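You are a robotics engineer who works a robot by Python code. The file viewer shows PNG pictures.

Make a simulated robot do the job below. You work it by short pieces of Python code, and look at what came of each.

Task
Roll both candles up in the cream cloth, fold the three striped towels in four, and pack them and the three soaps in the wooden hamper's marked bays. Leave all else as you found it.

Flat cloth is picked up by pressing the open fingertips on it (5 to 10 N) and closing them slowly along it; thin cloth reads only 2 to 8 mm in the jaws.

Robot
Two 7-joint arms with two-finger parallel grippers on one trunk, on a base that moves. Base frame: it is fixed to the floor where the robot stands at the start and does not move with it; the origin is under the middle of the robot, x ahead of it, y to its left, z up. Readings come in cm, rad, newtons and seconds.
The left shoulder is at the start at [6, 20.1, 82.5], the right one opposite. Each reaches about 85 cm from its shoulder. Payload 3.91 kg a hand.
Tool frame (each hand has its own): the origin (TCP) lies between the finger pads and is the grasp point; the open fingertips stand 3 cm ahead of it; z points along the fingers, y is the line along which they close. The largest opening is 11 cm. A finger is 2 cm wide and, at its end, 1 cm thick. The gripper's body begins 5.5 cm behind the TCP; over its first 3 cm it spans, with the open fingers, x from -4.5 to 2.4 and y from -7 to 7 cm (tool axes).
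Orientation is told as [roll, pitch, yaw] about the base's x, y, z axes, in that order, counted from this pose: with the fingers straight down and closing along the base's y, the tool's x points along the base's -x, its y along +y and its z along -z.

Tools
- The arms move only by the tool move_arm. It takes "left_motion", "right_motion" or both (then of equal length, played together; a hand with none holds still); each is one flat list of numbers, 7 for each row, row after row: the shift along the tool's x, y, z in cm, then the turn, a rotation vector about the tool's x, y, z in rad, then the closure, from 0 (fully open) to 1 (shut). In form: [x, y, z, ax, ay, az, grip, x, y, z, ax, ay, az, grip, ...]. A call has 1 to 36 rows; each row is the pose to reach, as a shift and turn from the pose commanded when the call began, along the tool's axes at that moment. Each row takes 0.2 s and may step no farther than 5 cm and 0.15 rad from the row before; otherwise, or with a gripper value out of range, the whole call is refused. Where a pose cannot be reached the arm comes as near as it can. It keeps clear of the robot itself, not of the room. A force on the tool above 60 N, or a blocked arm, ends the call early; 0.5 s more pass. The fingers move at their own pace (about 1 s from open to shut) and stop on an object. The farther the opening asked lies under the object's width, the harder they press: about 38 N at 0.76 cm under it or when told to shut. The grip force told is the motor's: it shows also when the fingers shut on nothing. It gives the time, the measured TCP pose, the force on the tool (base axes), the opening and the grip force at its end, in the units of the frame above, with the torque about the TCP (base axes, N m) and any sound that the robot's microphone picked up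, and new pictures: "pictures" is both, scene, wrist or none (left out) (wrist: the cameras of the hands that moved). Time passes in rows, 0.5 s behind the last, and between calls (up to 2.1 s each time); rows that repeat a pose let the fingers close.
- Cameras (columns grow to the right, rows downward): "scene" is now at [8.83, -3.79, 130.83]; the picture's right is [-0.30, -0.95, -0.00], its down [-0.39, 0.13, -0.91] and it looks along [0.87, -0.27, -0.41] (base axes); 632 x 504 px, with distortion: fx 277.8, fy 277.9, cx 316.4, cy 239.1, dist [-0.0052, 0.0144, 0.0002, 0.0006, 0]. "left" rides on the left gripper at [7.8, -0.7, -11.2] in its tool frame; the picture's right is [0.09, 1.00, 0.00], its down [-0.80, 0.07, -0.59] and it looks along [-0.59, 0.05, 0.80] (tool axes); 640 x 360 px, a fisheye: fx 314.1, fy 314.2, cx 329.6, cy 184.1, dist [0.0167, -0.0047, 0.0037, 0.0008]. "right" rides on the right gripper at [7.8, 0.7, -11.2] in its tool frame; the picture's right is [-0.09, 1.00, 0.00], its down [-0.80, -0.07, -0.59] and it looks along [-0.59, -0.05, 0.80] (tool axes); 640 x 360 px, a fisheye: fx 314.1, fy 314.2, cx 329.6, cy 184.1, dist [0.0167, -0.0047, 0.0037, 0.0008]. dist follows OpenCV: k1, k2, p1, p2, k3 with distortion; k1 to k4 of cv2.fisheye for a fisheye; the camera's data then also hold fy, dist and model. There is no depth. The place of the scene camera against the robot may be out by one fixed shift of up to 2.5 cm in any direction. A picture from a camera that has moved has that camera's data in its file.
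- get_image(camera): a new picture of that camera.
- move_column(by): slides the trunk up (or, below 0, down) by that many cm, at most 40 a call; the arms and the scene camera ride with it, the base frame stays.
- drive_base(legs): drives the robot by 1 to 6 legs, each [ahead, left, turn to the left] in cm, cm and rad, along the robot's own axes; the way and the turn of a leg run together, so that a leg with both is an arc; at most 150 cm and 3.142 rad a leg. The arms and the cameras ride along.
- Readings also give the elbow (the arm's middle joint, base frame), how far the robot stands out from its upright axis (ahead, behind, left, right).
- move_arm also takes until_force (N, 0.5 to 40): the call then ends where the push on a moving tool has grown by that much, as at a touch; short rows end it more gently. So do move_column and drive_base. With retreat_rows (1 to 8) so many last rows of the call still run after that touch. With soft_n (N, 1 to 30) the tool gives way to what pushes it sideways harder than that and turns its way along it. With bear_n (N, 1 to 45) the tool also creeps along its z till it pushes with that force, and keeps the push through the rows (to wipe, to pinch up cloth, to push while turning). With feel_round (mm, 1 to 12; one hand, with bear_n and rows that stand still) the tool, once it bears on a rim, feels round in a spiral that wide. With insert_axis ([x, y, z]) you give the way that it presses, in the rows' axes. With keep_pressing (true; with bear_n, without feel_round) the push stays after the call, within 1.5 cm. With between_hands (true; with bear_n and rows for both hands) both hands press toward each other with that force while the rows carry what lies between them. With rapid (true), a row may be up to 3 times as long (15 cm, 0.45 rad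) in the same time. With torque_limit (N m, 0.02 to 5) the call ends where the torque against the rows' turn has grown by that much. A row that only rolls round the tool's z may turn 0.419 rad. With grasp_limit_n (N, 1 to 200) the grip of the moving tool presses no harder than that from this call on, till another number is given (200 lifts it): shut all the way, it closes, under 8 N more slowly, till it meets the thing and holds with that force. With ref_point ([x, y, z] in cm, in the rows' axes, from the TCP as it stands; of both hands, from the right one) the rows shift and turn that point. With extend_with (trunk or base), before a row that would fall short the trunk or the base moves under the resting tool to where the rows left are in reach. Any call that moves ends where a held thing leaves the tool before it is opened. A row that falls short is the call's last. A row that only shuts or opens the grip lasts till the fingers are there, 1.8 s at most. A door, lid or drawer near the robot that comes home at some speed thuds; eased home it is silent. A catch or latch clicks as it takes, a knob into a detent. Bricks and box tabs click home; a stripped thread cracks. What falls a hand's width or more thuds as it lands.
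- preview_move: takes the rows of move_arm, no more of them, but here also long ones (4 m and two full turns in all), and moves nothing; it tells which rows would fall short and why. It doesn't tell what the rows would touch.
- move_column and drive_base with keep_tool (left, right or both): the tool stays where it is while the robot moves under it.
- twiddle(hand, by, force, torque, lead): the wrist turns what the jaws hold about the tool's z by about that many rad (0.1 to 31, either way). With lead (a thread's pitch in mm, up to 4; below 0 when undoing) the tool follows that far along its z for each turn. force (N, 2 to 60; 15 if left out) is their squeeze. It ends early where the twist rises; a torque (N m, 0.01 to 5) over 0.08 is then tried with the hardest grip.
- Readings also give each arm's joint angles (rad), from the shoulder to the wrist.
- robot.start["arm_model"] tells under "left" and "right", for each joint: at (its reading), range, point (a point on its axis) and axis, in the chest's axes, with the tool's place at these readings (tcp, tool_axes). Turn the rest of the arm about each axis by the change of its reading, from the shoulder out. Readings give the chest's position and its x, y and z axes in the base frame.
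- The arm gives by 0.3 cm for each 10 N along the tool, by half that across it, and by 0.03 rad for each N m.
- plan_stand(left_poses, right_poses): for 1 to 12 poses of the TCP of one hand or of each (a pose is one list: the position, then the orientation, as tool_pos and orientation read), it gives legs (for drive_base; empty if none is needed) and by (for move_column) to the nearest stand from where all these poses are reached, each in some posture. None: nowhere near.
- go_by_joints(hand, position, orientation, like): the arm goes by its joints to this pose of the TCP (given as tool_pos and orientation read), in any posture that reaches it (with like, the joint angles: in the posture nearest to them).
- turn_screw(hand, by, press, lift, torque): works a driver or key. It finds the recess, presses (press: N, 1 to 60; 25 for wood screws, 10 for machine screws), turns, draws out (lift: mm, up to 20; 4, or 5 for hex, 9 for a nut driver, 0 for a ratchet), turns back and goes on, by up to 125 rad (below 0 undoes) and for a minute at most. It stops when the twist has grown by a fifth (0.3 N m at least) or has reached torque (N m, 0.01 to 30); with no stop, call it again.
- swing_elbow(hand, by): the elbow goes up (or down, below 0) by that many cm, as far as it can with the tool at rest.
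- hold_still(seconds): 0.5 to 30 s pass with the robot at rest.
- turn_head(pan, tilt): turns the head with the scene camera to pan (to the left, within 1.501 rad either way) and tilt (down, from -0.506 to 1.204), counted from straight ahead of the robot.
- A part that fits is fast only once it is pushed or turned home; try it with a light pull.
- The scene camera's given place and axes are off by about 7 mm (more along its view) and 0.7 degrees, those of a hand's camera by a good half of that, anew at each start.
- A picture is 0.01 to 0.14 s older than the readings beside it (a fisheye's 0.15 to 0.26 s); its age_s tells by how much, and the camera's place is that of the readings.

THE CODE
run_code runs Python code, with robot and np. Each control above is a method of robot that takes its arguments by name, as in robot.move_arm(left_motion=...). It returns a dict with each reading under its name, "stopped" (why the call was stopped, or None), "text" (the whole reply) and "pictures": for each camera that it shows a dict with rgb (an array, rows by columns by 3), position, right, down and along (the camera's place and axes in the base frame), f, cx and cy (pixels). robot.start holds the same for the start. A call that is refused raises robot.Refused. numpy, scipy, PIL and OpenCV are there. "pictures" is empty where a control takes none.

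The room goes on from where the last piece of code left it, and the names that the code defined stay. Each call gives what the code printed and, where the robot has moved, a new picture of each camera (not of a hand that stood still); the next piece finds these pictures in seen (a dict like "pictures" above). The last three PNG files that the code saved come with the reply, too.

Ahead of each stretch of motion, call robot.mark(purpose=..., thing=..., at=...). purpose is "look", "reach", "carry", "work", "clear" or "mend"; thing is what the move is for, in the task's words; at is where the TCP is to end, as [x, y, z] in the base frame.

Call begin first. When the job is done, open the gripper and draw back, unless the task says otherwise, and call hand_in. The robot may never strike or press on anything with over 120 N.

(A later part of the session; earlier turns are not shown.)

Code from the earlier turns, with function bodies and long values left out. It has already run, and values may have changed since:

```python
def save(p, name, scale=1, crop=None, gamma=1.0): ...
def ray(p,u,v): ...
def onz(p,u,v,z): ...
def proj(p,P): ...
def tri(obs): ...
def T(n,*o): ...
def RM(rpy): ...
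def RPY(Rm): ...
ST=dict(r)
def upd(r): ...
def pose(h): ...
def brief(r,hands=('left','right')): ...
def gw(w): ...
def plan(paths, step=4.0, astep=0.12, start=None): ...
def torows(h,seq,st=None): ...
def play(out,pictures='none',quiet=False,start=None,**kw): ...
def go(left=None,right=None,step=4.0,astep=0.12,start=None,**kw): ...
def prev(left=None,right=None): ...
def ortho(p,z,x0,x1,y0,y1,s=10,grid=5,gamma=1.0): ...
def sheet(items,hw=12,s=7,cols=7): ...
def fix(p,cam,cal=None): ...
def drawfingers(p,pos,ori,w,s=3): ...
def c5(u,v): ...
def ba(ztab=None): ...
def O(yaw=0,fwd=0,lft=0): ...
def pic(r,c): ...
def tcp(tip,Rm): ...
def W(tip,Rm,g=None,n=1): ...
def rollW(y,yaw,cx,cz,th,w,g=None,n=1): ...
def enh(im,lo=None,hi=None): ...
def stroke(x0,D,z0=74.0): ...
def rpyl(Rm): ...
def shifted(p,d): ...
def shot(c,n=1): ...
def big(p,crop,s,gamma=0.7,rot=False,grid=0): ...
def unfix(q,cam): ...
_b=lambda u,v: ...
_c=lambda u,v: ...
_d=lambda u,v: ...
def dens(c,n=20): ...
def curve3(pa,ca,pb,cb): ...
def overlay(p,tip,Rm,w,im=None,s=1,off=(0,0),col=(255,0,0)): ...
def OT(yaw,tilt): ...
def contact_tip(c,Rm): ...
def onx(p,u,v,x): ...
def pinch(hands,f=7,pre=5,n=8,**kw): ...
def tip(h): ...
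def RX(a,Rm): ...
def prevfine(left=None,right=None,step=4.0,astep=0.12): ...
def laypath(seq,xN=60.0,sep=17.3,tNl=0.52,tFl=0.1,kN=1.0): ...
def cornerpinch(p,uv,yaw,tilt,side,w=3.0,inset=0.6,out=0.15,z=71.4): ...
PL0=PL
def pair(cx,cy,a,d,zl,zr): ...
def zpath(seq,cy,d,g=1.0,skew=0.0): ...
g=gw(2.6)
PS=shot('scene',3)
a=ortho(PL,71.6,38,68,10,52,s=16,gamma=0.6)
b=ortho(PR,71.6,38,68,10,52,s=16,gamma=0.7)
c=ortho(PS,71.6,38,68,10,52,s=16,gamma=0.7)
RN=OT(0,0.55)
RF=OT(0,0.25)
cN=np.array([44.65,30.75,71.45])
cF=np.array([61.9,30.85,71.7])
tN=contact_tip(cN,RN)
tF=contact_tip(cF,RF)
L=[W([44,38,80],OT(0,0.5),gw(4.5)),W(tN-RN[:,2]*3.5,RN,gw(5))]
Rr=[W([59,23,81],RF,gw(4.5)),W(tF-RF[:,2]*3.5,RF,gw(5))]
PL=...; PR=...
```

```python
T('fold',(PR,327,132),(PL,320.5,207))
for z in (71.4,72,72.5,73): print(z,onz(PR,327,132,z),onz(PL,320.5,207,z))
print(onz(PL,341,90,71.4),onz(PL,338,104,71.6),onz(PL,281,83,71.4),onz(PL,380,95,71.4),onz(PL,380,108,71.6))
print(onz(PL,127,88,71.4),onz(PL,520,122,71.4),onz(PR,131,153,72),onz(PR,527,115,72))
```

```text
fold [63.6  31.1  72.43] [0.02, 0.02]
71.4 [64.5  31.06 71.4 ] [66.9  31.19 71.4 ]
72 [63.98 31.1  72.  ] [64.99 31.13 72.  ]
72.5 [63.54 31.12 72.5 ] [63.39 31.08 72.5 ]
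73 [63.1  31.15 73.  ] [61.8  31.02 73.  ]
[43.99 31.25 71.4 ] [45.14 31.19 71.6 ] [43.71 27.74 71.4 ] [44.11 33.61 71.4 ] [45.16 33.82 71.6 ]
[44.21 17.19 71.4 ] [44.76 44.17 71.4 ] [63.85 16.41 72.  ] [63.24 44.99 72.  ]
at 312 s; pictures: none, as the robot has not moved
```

```python
cN=np.array([44.62,30.75,71.45]); cF=np.array([61.85,30.8,71.75])
tN=contact_tip(cN,RN); tF=contact_tip(cF,RF)
r=go([W(tN+[-0.15,0,0.9],RN,gw(5),2),W(tN+[-0.05,0,0.05],RN,gw(5),2)],[W(tF+[-0.1,0,0.9],RF,gw(5),2),W(tF+[0,0,0.05],RF,gw(5),2)],step=3)
robot.mark(purpose="work",thing="green towel (pinch the middle line)",at=list(tcp(tN,RN)))
r=pinch(['left','right'],f=7,pre=4,n=9)
PL=shot('left',3); PR=shot('right',3)
save(big(PL,(130,40,530,230),3,gamma=0.6),'l.png'); save(big(PR,(120,0,520,230),3),'r.png')
```

```text
left pos [43.85, 30.79, 74.63] ori [-0.004, -0.552, 0.009] F [0.0, 0.2, 0.1] w 5.05 gf 0.1 elb [26.2, 24.8, 122.0]
right pos [62.09, 30.73, 75.0] ori [0.002, -0.253, -0.002] F [-0.2, 0.3, 0.7] w 5.05 gf 0.0 elb [35.7, 19.7, 115.1]
t 313.6 stopped None
["left joints allow a turn about the tool's z of: [0.0, -4.538]", "right joints allow a turn about the tool's z of: [0.0, -4.189]"]
left pos [44.21, 30.71, 74.45] ori [-0.005, -0.557, 0.009] F [-2.3, -0.1, 6.7] w 0.27 gf 37.6 elb [26.7, 24.7, 121.79]
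right pos [62.48, 30.87, 74.67] ori [-0.003, -0.255, 0.004] F [-1.1, 0.3, 7.1] w 0.84 gf 14.8 elb [36.0, 19.9, 114.6]
t 322.0 stopped None
["left joints allow a turn about the tool's z of: [0.0, -4.538]", "right joints allow a turn about the tool's z of: [0.0, -4.189]"]
at 322 s; pictures: scene, right, left, l.png, r.png
```

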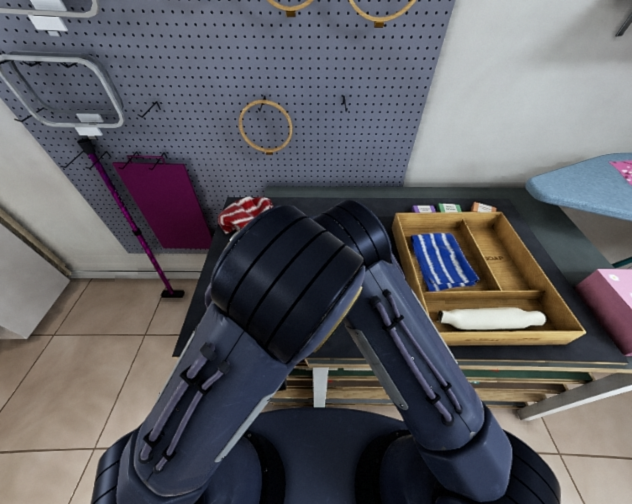

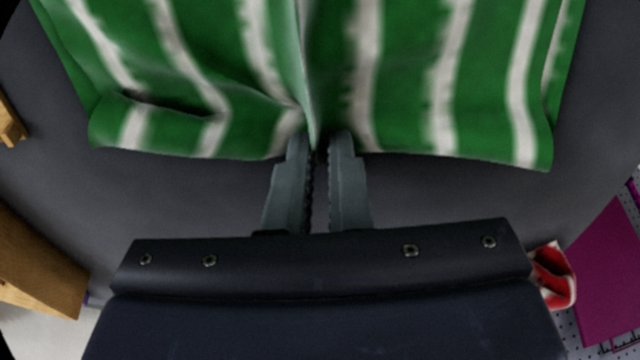

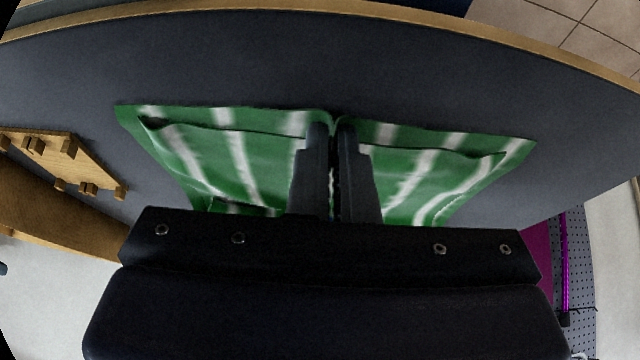

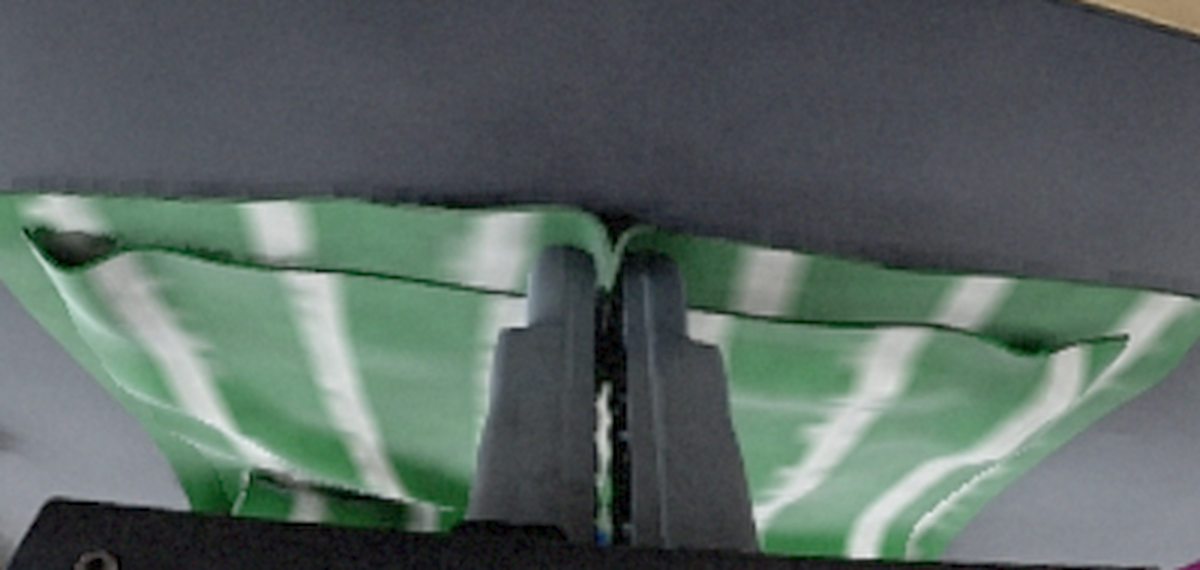

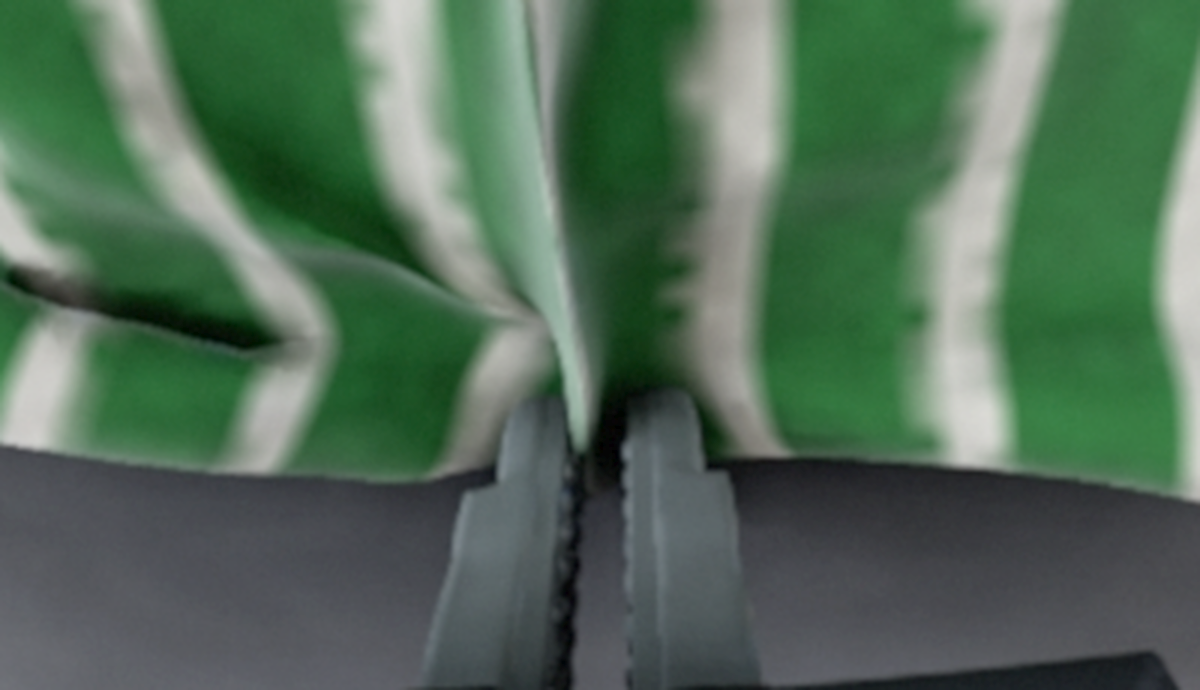

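```python
a=tip('left'); b=tip('right'); print(a,b); sep=b[0]-a[0]
L=[W(a+[0.5,0,3],RN,1.0,3),W([50,29.5,82],OT(0.01,0.58),1.0,4),W([59.8,24,90.5],OT(0.033,0.62),1.0,6)]
Rr=[W(b+[0.4,0,3],RF,1.0,3),W([50+17.2,29.7,82],OT(0.01,0.22),1.0,4),W([59.8+17.2,24.55,90.5],OT(0.033,0.2),1.0,6)]
if prevfine(L,Rr,step=3):
    robot.mark(purpose="work",thing="green towel (second fold)",at=list(L[-1][0]))
    r=go(L,Rr,step=3)
    PS=shot('scene',2); PL=shot('left',3); PR=shot('right',3)
    save(big(PL,(130,0,530,230),3,gamma=0.6),'l.png'); save(big(PR,(120,0,520,230),3),'r.png')
```

```text
[45.8  30.71 71.9 ] [63.24 30.86 71.77]
every row is in reach
left pos [58.17, 23.91, 92.64] ori [0.007, -0.62, 0.026] F [-0.9, -0.2, -0.1] w 0.27 gf 37.9 elb [19.9, 28.2, 125.7]
right pos [76.44, 24.3, 93.11] ori [-0.002, -0.201, 0.028] F [-0.1, 0.2, -0.6] w 0.22 gf 37.7 elb [43.0, 13.3, 110.2]
t 325.2 stopped None
["left joints allow a turn about the tool's z of: [3.142, -1.745]", "right joints allow a turn about the tool's z of: [0.349, -3.316]"]
at 325 s; pictures: scene, right, left, l.png, r.png
```

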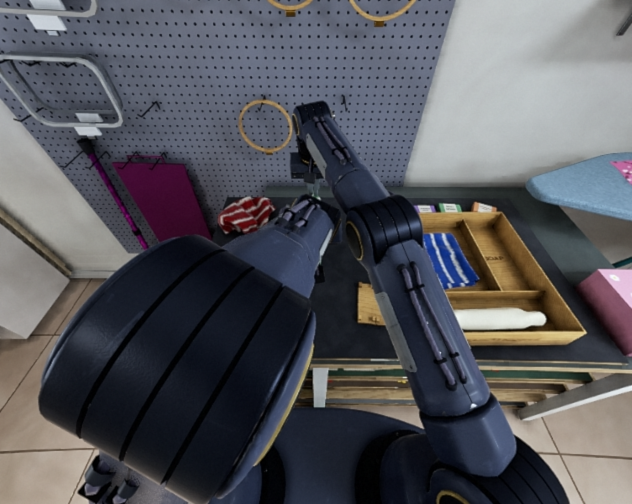

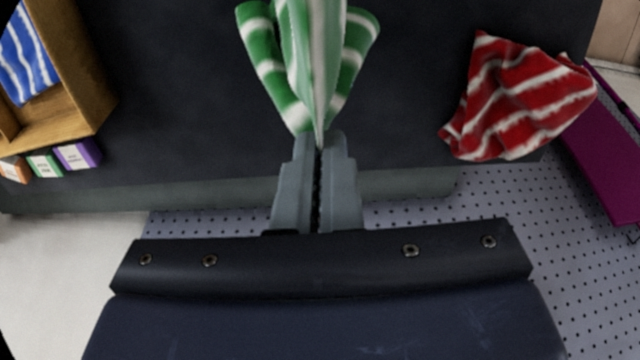

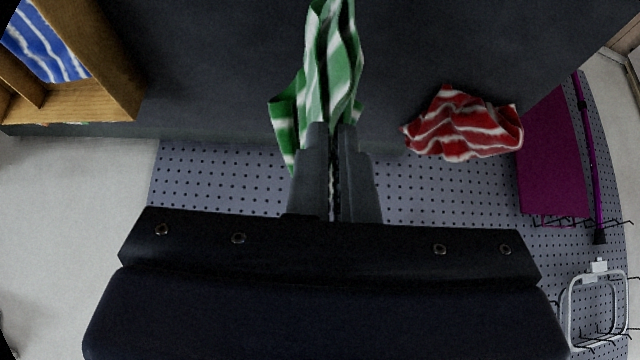

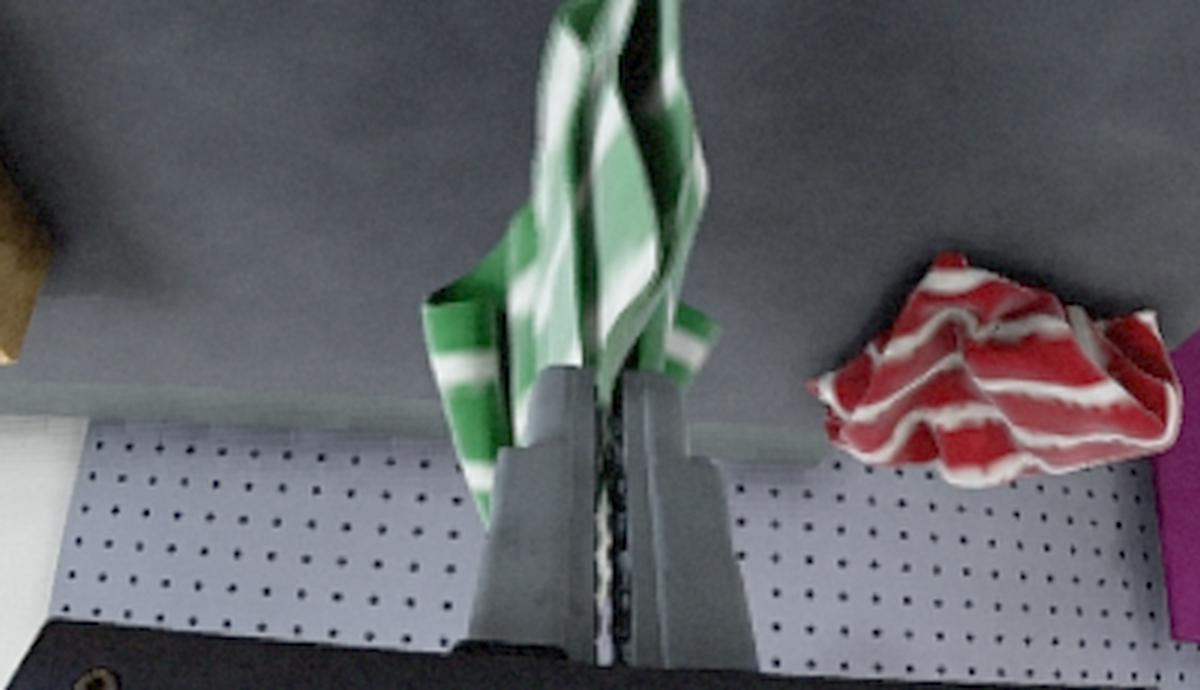

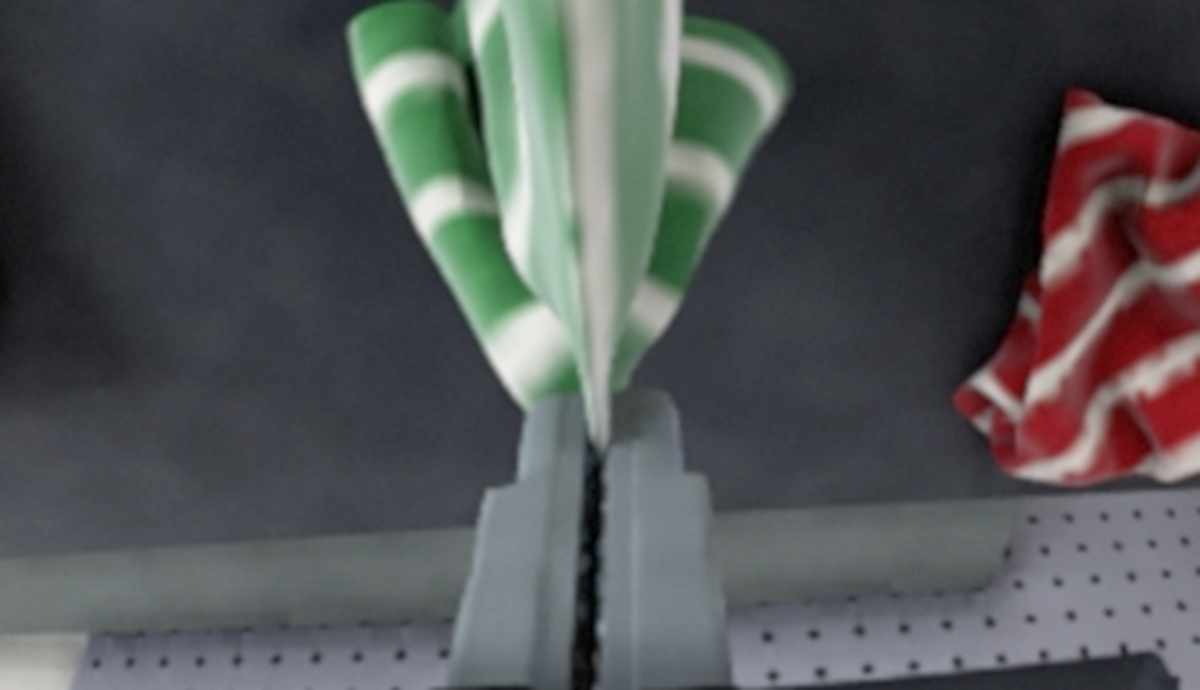

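```python
PRred1,PLred1,PSred1=PR,PL,PS
print(ST['robot x, y, heading'])
robot.mark(purpose="carry",thing="green towel",at=[58.2,7.5,92.6])
r=upd(robot.drive_base(legs=[[0,-16.4,0]]))
print(r['stopped'],ST['robot x, y, heading'],tip('left'),tip('right'))
PS=shot('scene',3); PL=shot('left',3); PR=shot('right',3)
a=ortho(PL,72.8,50,88,-32,8,s=14,gamma=0.6); b=ortho(PR,72.8,50,88,-32,8,s=14,gamma=0.7); c=ortho(PS,72.8,50,88,-32,8,s=14,gamma=0.7)
save(np.hstack([a,b,c]),'o.png')
```

```text
[8.42, 21.41, 0.006]
None [9.06, 5.74, 0.007] [59.99  7.75 90.22] [77.15  8.1  90.16]
at 328 s; pictures: scene, right, left, o.png
```

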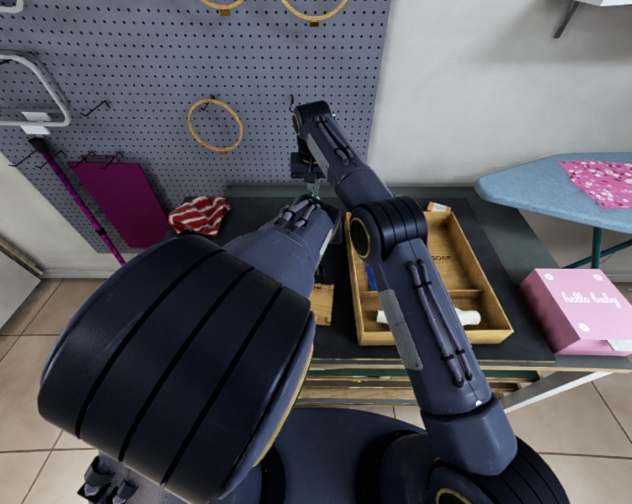

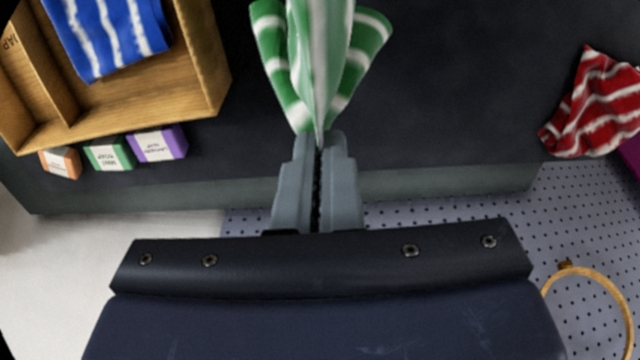

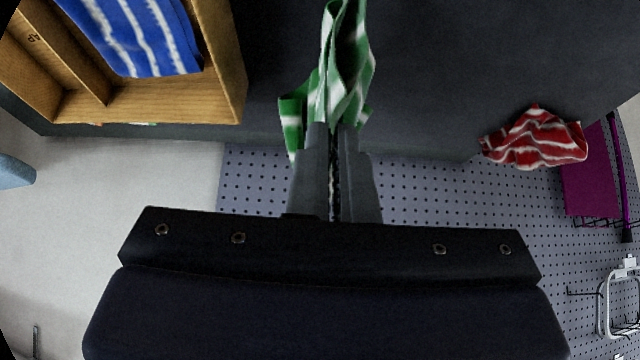

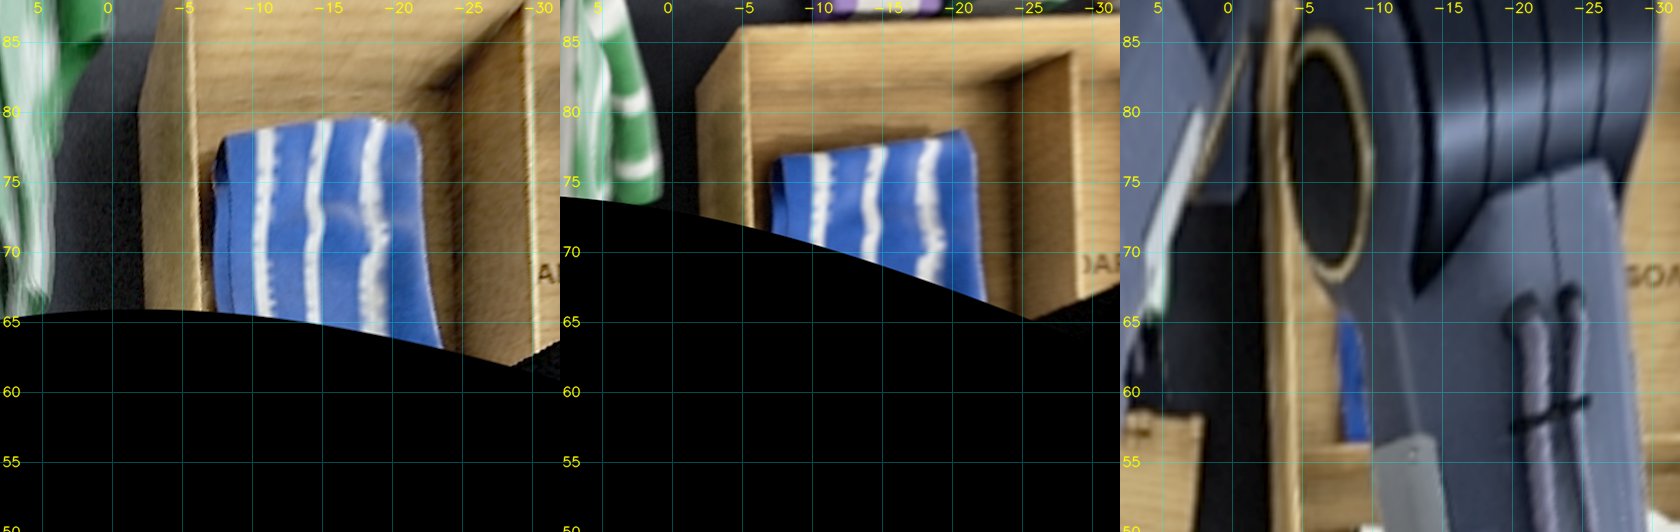

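```python
T('b1',(PL,178,73),(PR,146.5,55)); T('b2',(PL,133,77),(PR,97,77))
def laypath2(seq,xN=60.0,sep=17.15,tNl=0.6,tFl=0.2,dzF=0.0):
    lp=[W([xN,y-0.28,z],OT(0.033,tNl),g,n) for y,z,a,g,n in seq]
    rp=[W([xN+sep,y+0.28,z+dzF],RX(a,OT(0.033,tFl)),g,n) for y,z,a,g,n in seq]
    return lp,rp
lp,rp=laypath2([(-3.5,87.5,0.05,1.0,5),(-11.5,81.3,0.2,1.0,6),(-15.5,78.5,0.3,1.0,4),(-19.3,75.9,0.3,1.0,4)],xN=60.0,dzF=0.4)
if prevfine(lp,rp,step=3):
    robot.mark(purpose="carry",thing="green towel",at=list(lp[-1][0]))
    r=go(lp,rp,step=3)
    PS=shot('scene',2); PL=shot('left',3); PR=shot('right',3)
    save(big(PL,(130,0,640,230),2.5,gamma=0.6),'l.png'); save(big(PR,(120,0,640,230),2.5),'r.png')
```

```text
b1 [ 76.49 -10.19  74.22] [0.33, 0.33]
b2 [ 77.57 -17.81  74.03] [0.14, 0.14]
every row is in reach
left pos [58.34, -19.57, 78.4] ori [-0.002, -0.599, 0.033] F [-1.0, -0.3, 0.0] w 0.27 gf 38.6 elb [24.6, -3.0, 110.0]
right pos [76.52, -19.87, 79.11] ori [0.304, -0.201, -0.031] F [0.1, 0.3, -0.4] w 0.22 gf 38.0 elb [43.6, -23.9, 110.8]
t 335.8 stopped None
["left joints allow a turn about the tool's z of: [4.538, -0.873]", "right joints allow a turn about the tool's z of: [0.698, -3.142]"]
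at 336 s; pictures: scene, right, left, l.png, r.png
```

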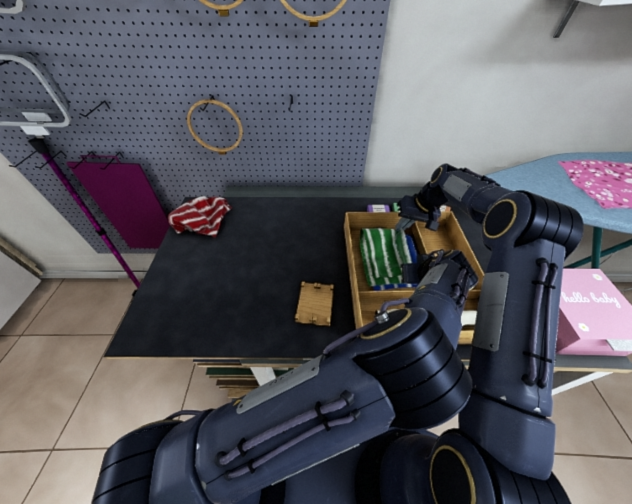

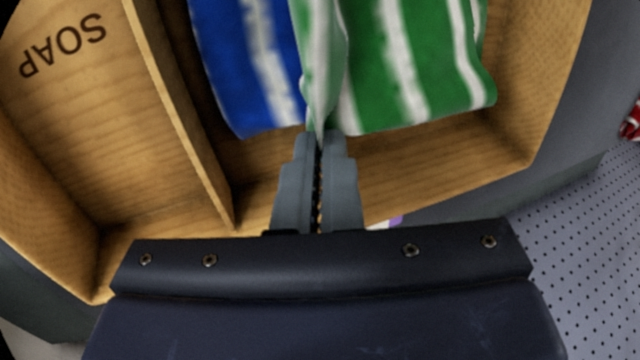

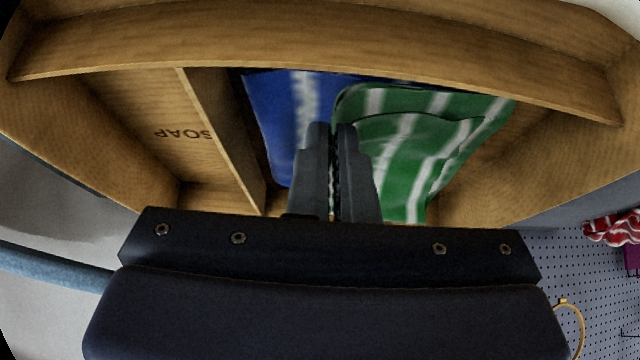

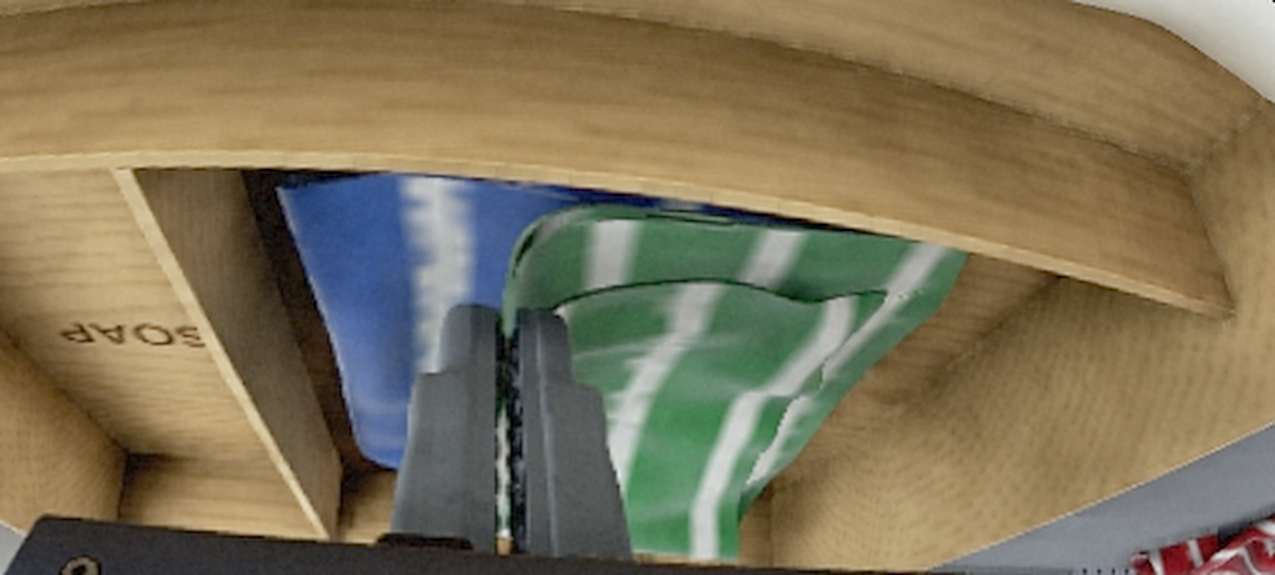

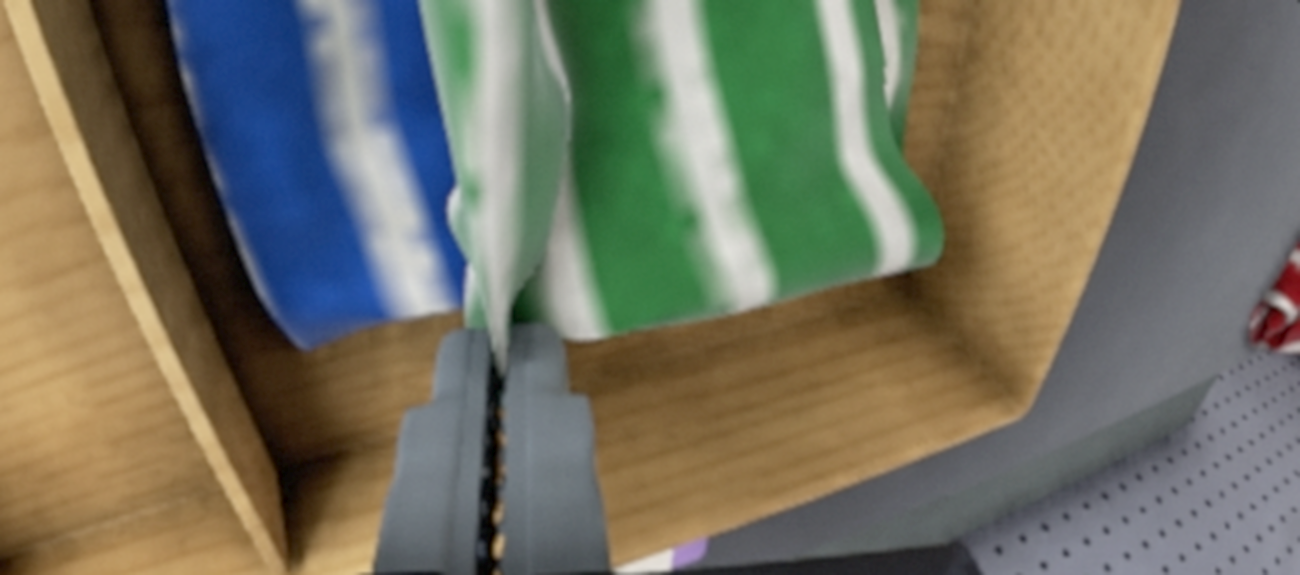

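```python
lp,rp=laypath2([(-20.4,74.6,0.3,1.0,3)],xN=60.0,dzF=0.7)
r=go(lp,rp,step=3,quiet=True)
g=gw(2.8)
lp,rp=laypath2([(-20.5,74.8,0.3,g,6),(-20.7,77.5,0.3,g,3),(-17,86,0.15,g,4)],xN=60.0,dzF=0.7)
robot.mark(purpose="clear",thing="green towel",at=list(lp[-1][0]))
r=go(lp,rp,step=3)
PS=shot('scene',3); PL=shot('left',3); PR=shot('right',3)
a=ortho(PL,74.2,50,88,-32,4,s=14,gamma=0.6); b=ortho(PR,74.2,50,88,-32,4,s=14,gamma=0.7); c=ortho(PS,74.2,50,88,-32,4,s=14,gamma=0.7)
save(np.hstack([a,b,c]),'o.png')
```

```text
left pos [58.3, -17.4, 88.45] ori [0.007, -0.6, 0.028] F [-0.6, 0.0, -0.1] w 2.81 gf 0.1 elb [30.7, 6.3, 117.8]
right pos [76.56, -17.3, 89.58] ori [0.155, -0.206, 0.002] F [-0.1, 0.1, -0.5] w 2.81 gf 0.0 elb [41.5, -20.0, 115.5]
t 341.5 stopped None
["left joints allow a turn about the tool's z of: [4.538, -0.349]", "right joints allow a turn about the tool's z of: [0.0, -3.142]"]
at 342 s; pictures: scene, right, left, o.png
```

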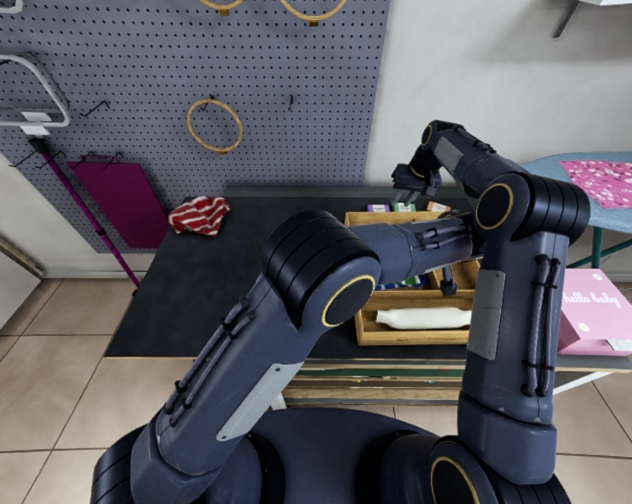

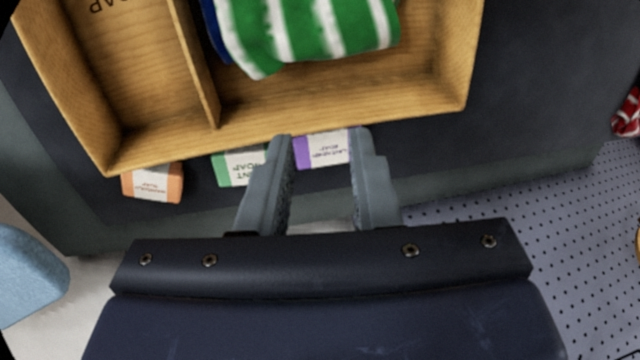

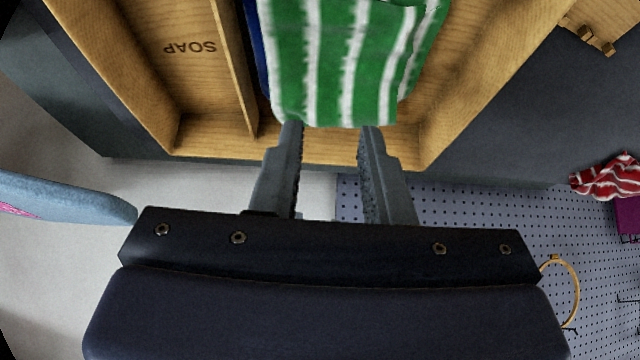

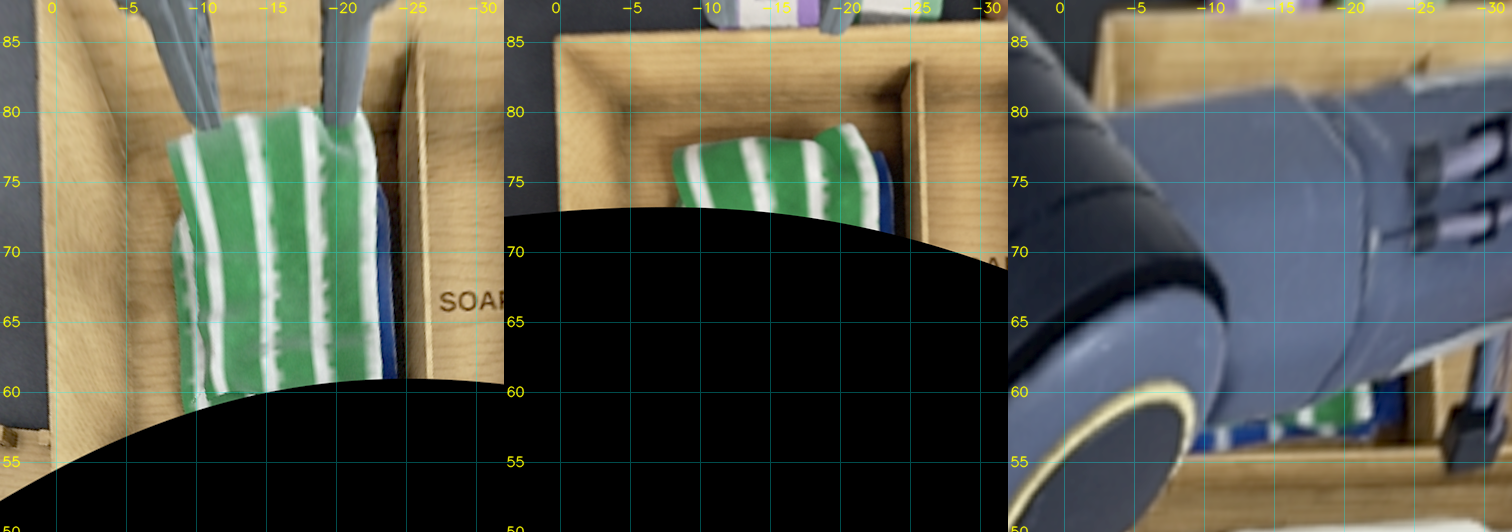

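```python
PRsoap1=PR
save(big(PRred1,(430,20,610,175),6,grid=10),'r.png')
save(big(PLred1,(390,70,535,175),7,grid=10,gamma=0.55),'l.png')
a=ortho(PRred1,72.5,73,100,34,60,s=22,gamma=0.7); b=ortho(PL0,72.5,73,100,34,60,s=22,gamma=0.7); c=ortho(PSred1,72.5,73,100,34,60,s=22,gamma=0.7)
save(np.hstack([a,b,c]),'o.png')
print(PRred1['position'],PLred1['position'],PL0['position'])
```

```text
[ 66.34  25.09 102.37] [45.24 22.68 97.28] [58.02 50.94 96.36]
at 342 s; pictures: r.png, l.png, o.png
```

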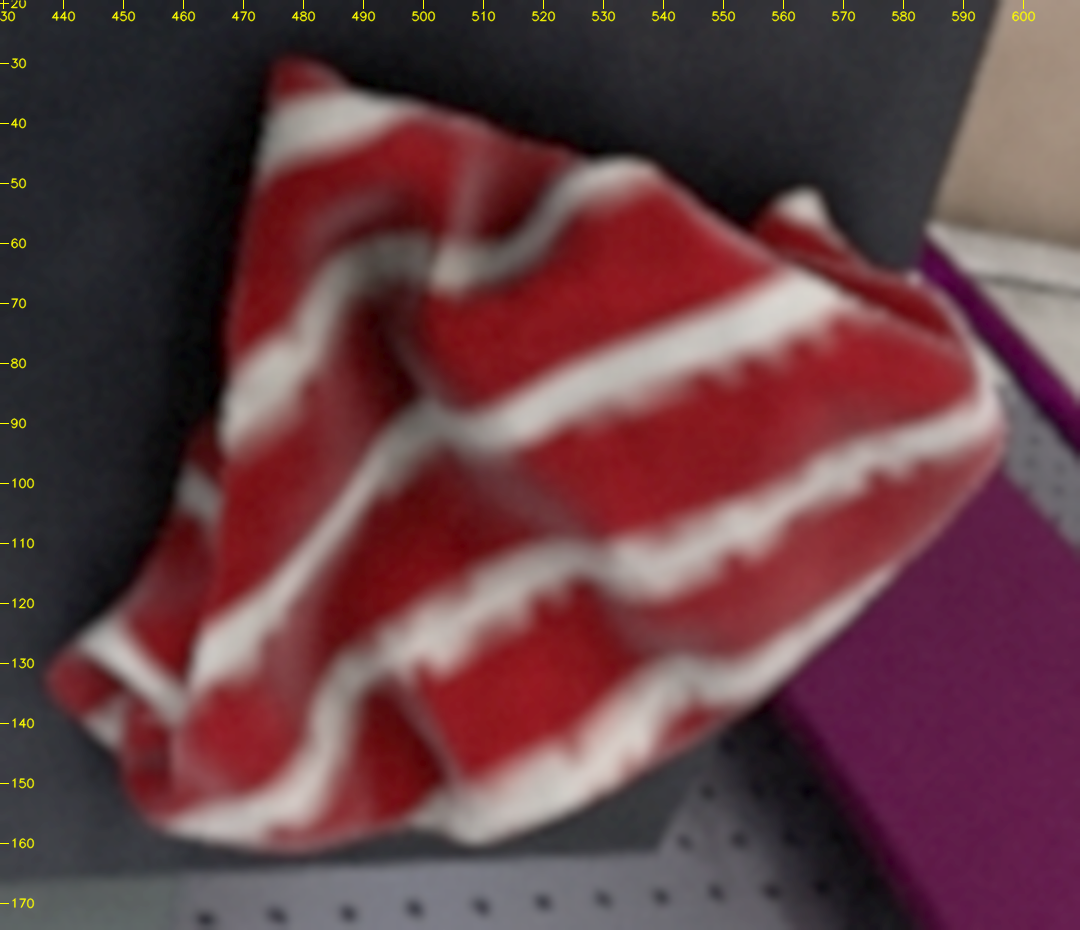

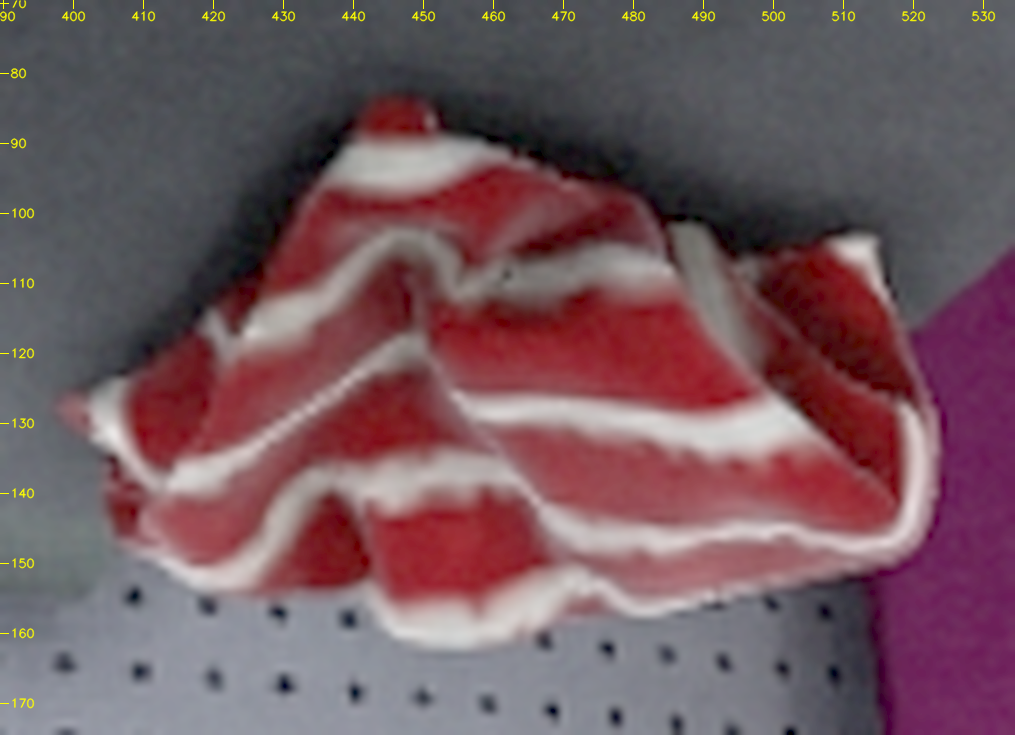

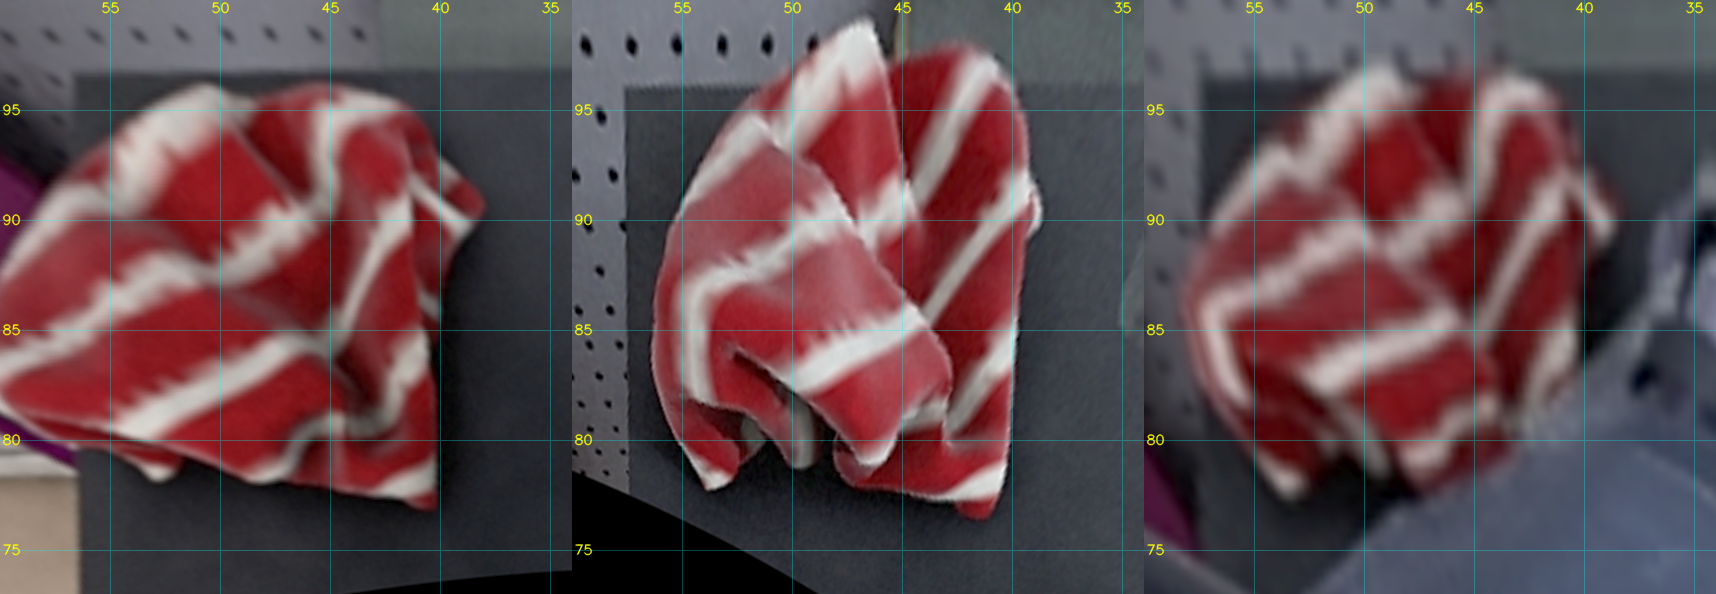

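```python
dy=29-ST['robot x, y, heading'][1]
L=[W([60,4,87],OT(0,0.55),gw(3)),W([70,43-dy,84],OT(-0.2,0.45),gw(3))]
Rr=[W([75,-16,88],OT(0.1,0.3),gw(3)),W([63,19-dy,88],OT(0.6,0.45),gw(3))]
if prevfine(L,Rr,step=4):
    robot.mark(purpose="reach",thing="red towel",at=[76.5,41,75])
    r=go(L,Rr,step=4,quiet=True)
    r=upd(robot.drive_base(legs=[[0.3,dy,0]]))
    print(r['stopped'],ST['robot x, y, heading'],tip('left'),tip('right'))
    PS=shot('scene',3); PL=shot('left',4); PR=shot('right',4)
    save(big(PL,(200,20,520,230),4,gamma=0.6,grid=10),'l.png'); save(big(PR,(200,20,520,230),4,grid=10),'r.png')
```

```text
every row is in reach
None [9.56, 29.4, 0.002] [70.05 43.28 83.89] [63.29 19.37 88.05]
at 347 s; pictures: scene, right, left, l.png, r.png
```

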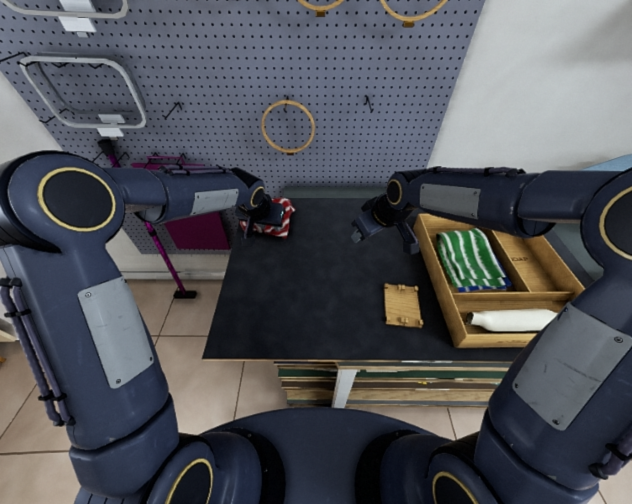

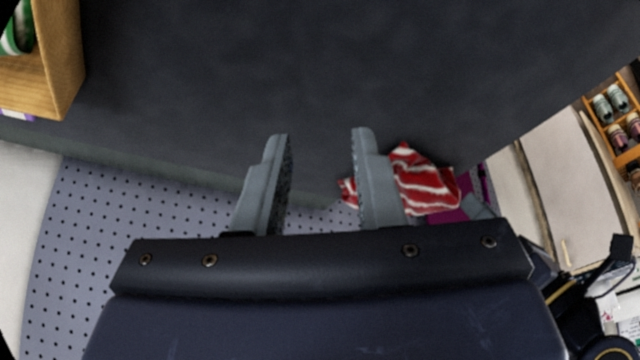

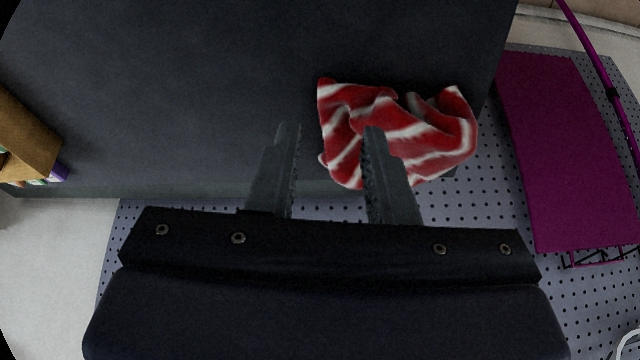

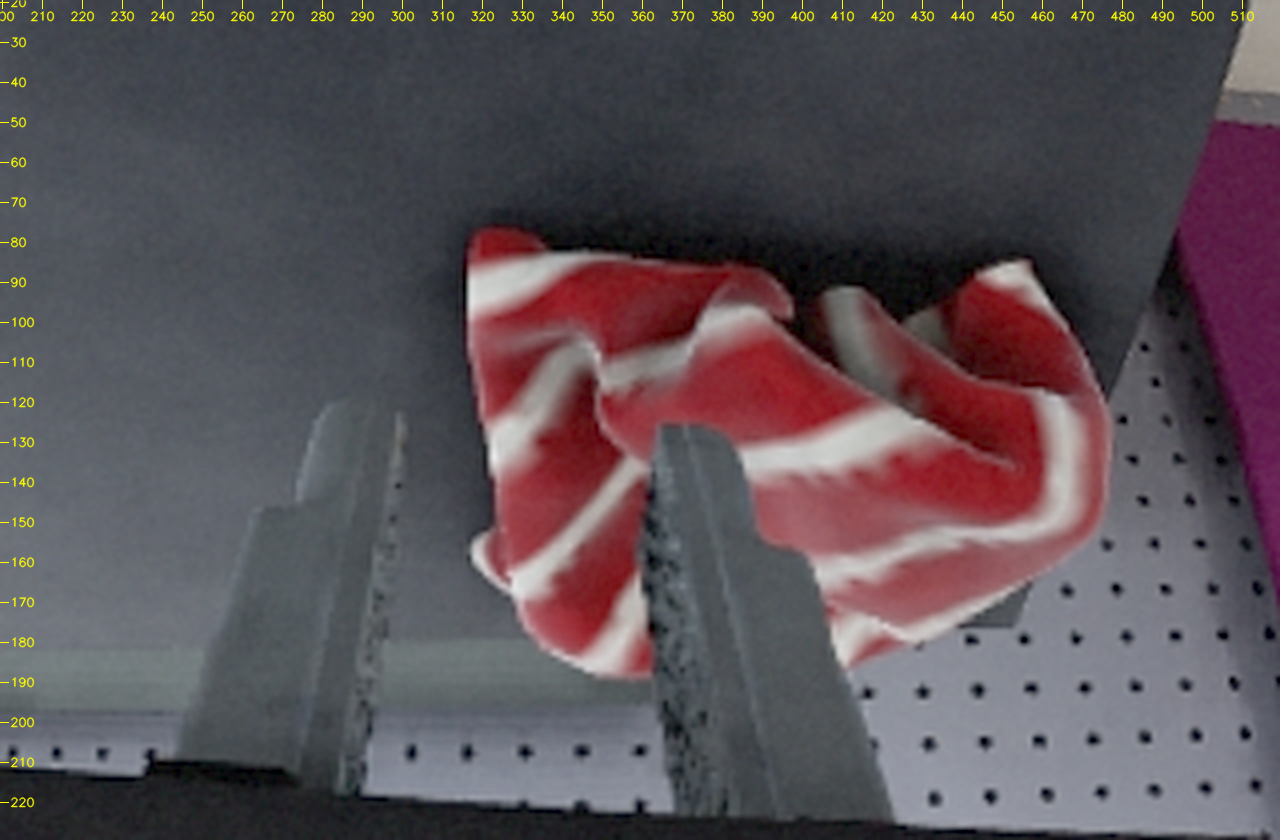

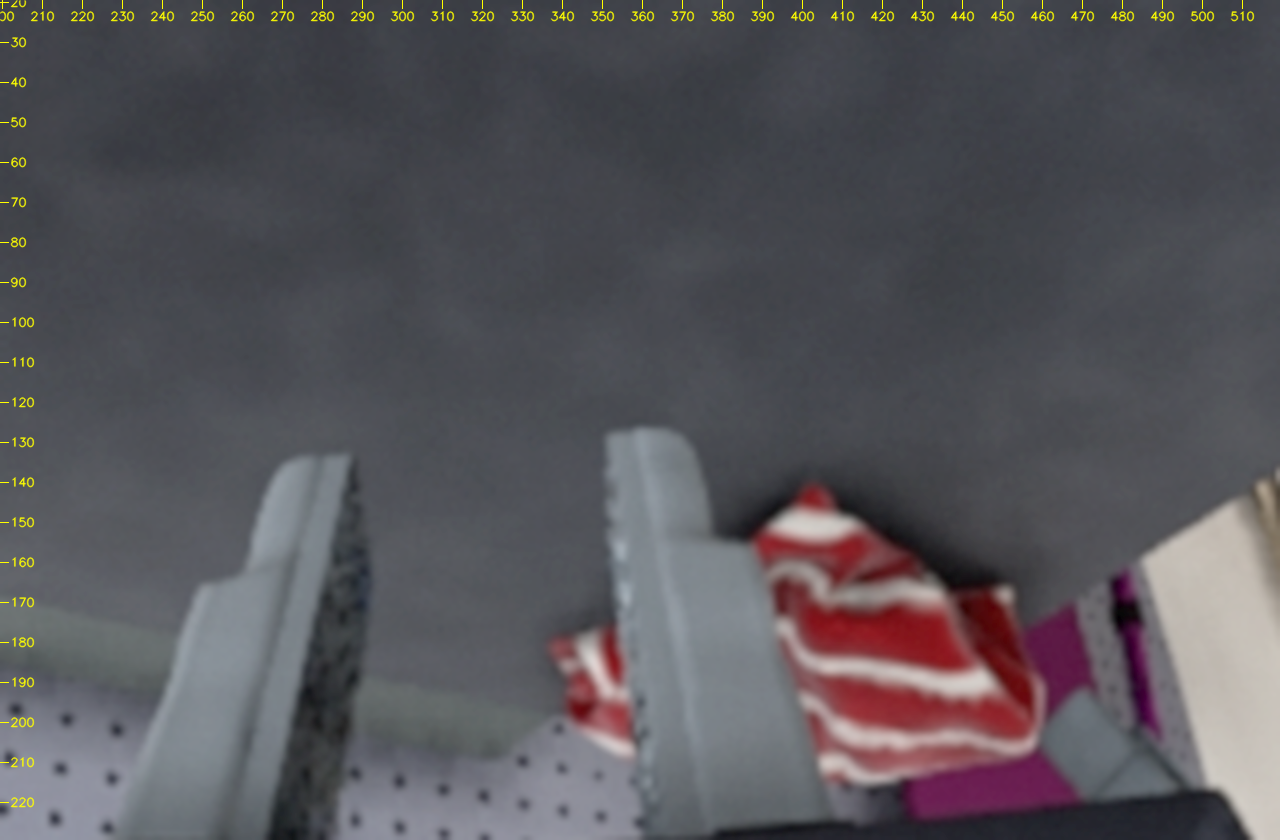

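```python
T('tip',(PL,323,76.5),(PR,403,140.5),(PRred1,478,29))
T('stripe',(PL,329,89),(PR,403,150),(PRred1,484,39))
T('s2',(PL,343,107),(PR,398,162),(PRred1,495,62))
T('tipB',(PL,455,85),(PR,451,166),(PRred1,564,51))
Rm=OT(0.3,0.4); c=np.array([78.4,41.6,71.5]); tp=contact_tip(c,Rm)
im=big(PL,(280,40,420,160),8,gamma=0.6,grid=10); overlay(PL,tp,Rm,4.0,im,8,(280,40),col=(0,255,0)); save(im,'l.png')
prevfine(left=[W(tp-Rm[:,2]*5,Rm),W(tp,Rm)])
```

```text
tip [77.38 41.18 71.13] [0.1, 0.02, 0.1]
stripe [78.17 41.68 72.12] [0.11, 0.06, 0.14]
s2 [80.57 42.98 72.58] [0.1, 0.26, 0.31]
tipB [78.85 54.14 71.07] [0.14, 0.13, 0.16]
every row is in reach
at 347 s; pictures: scene, l.png
```

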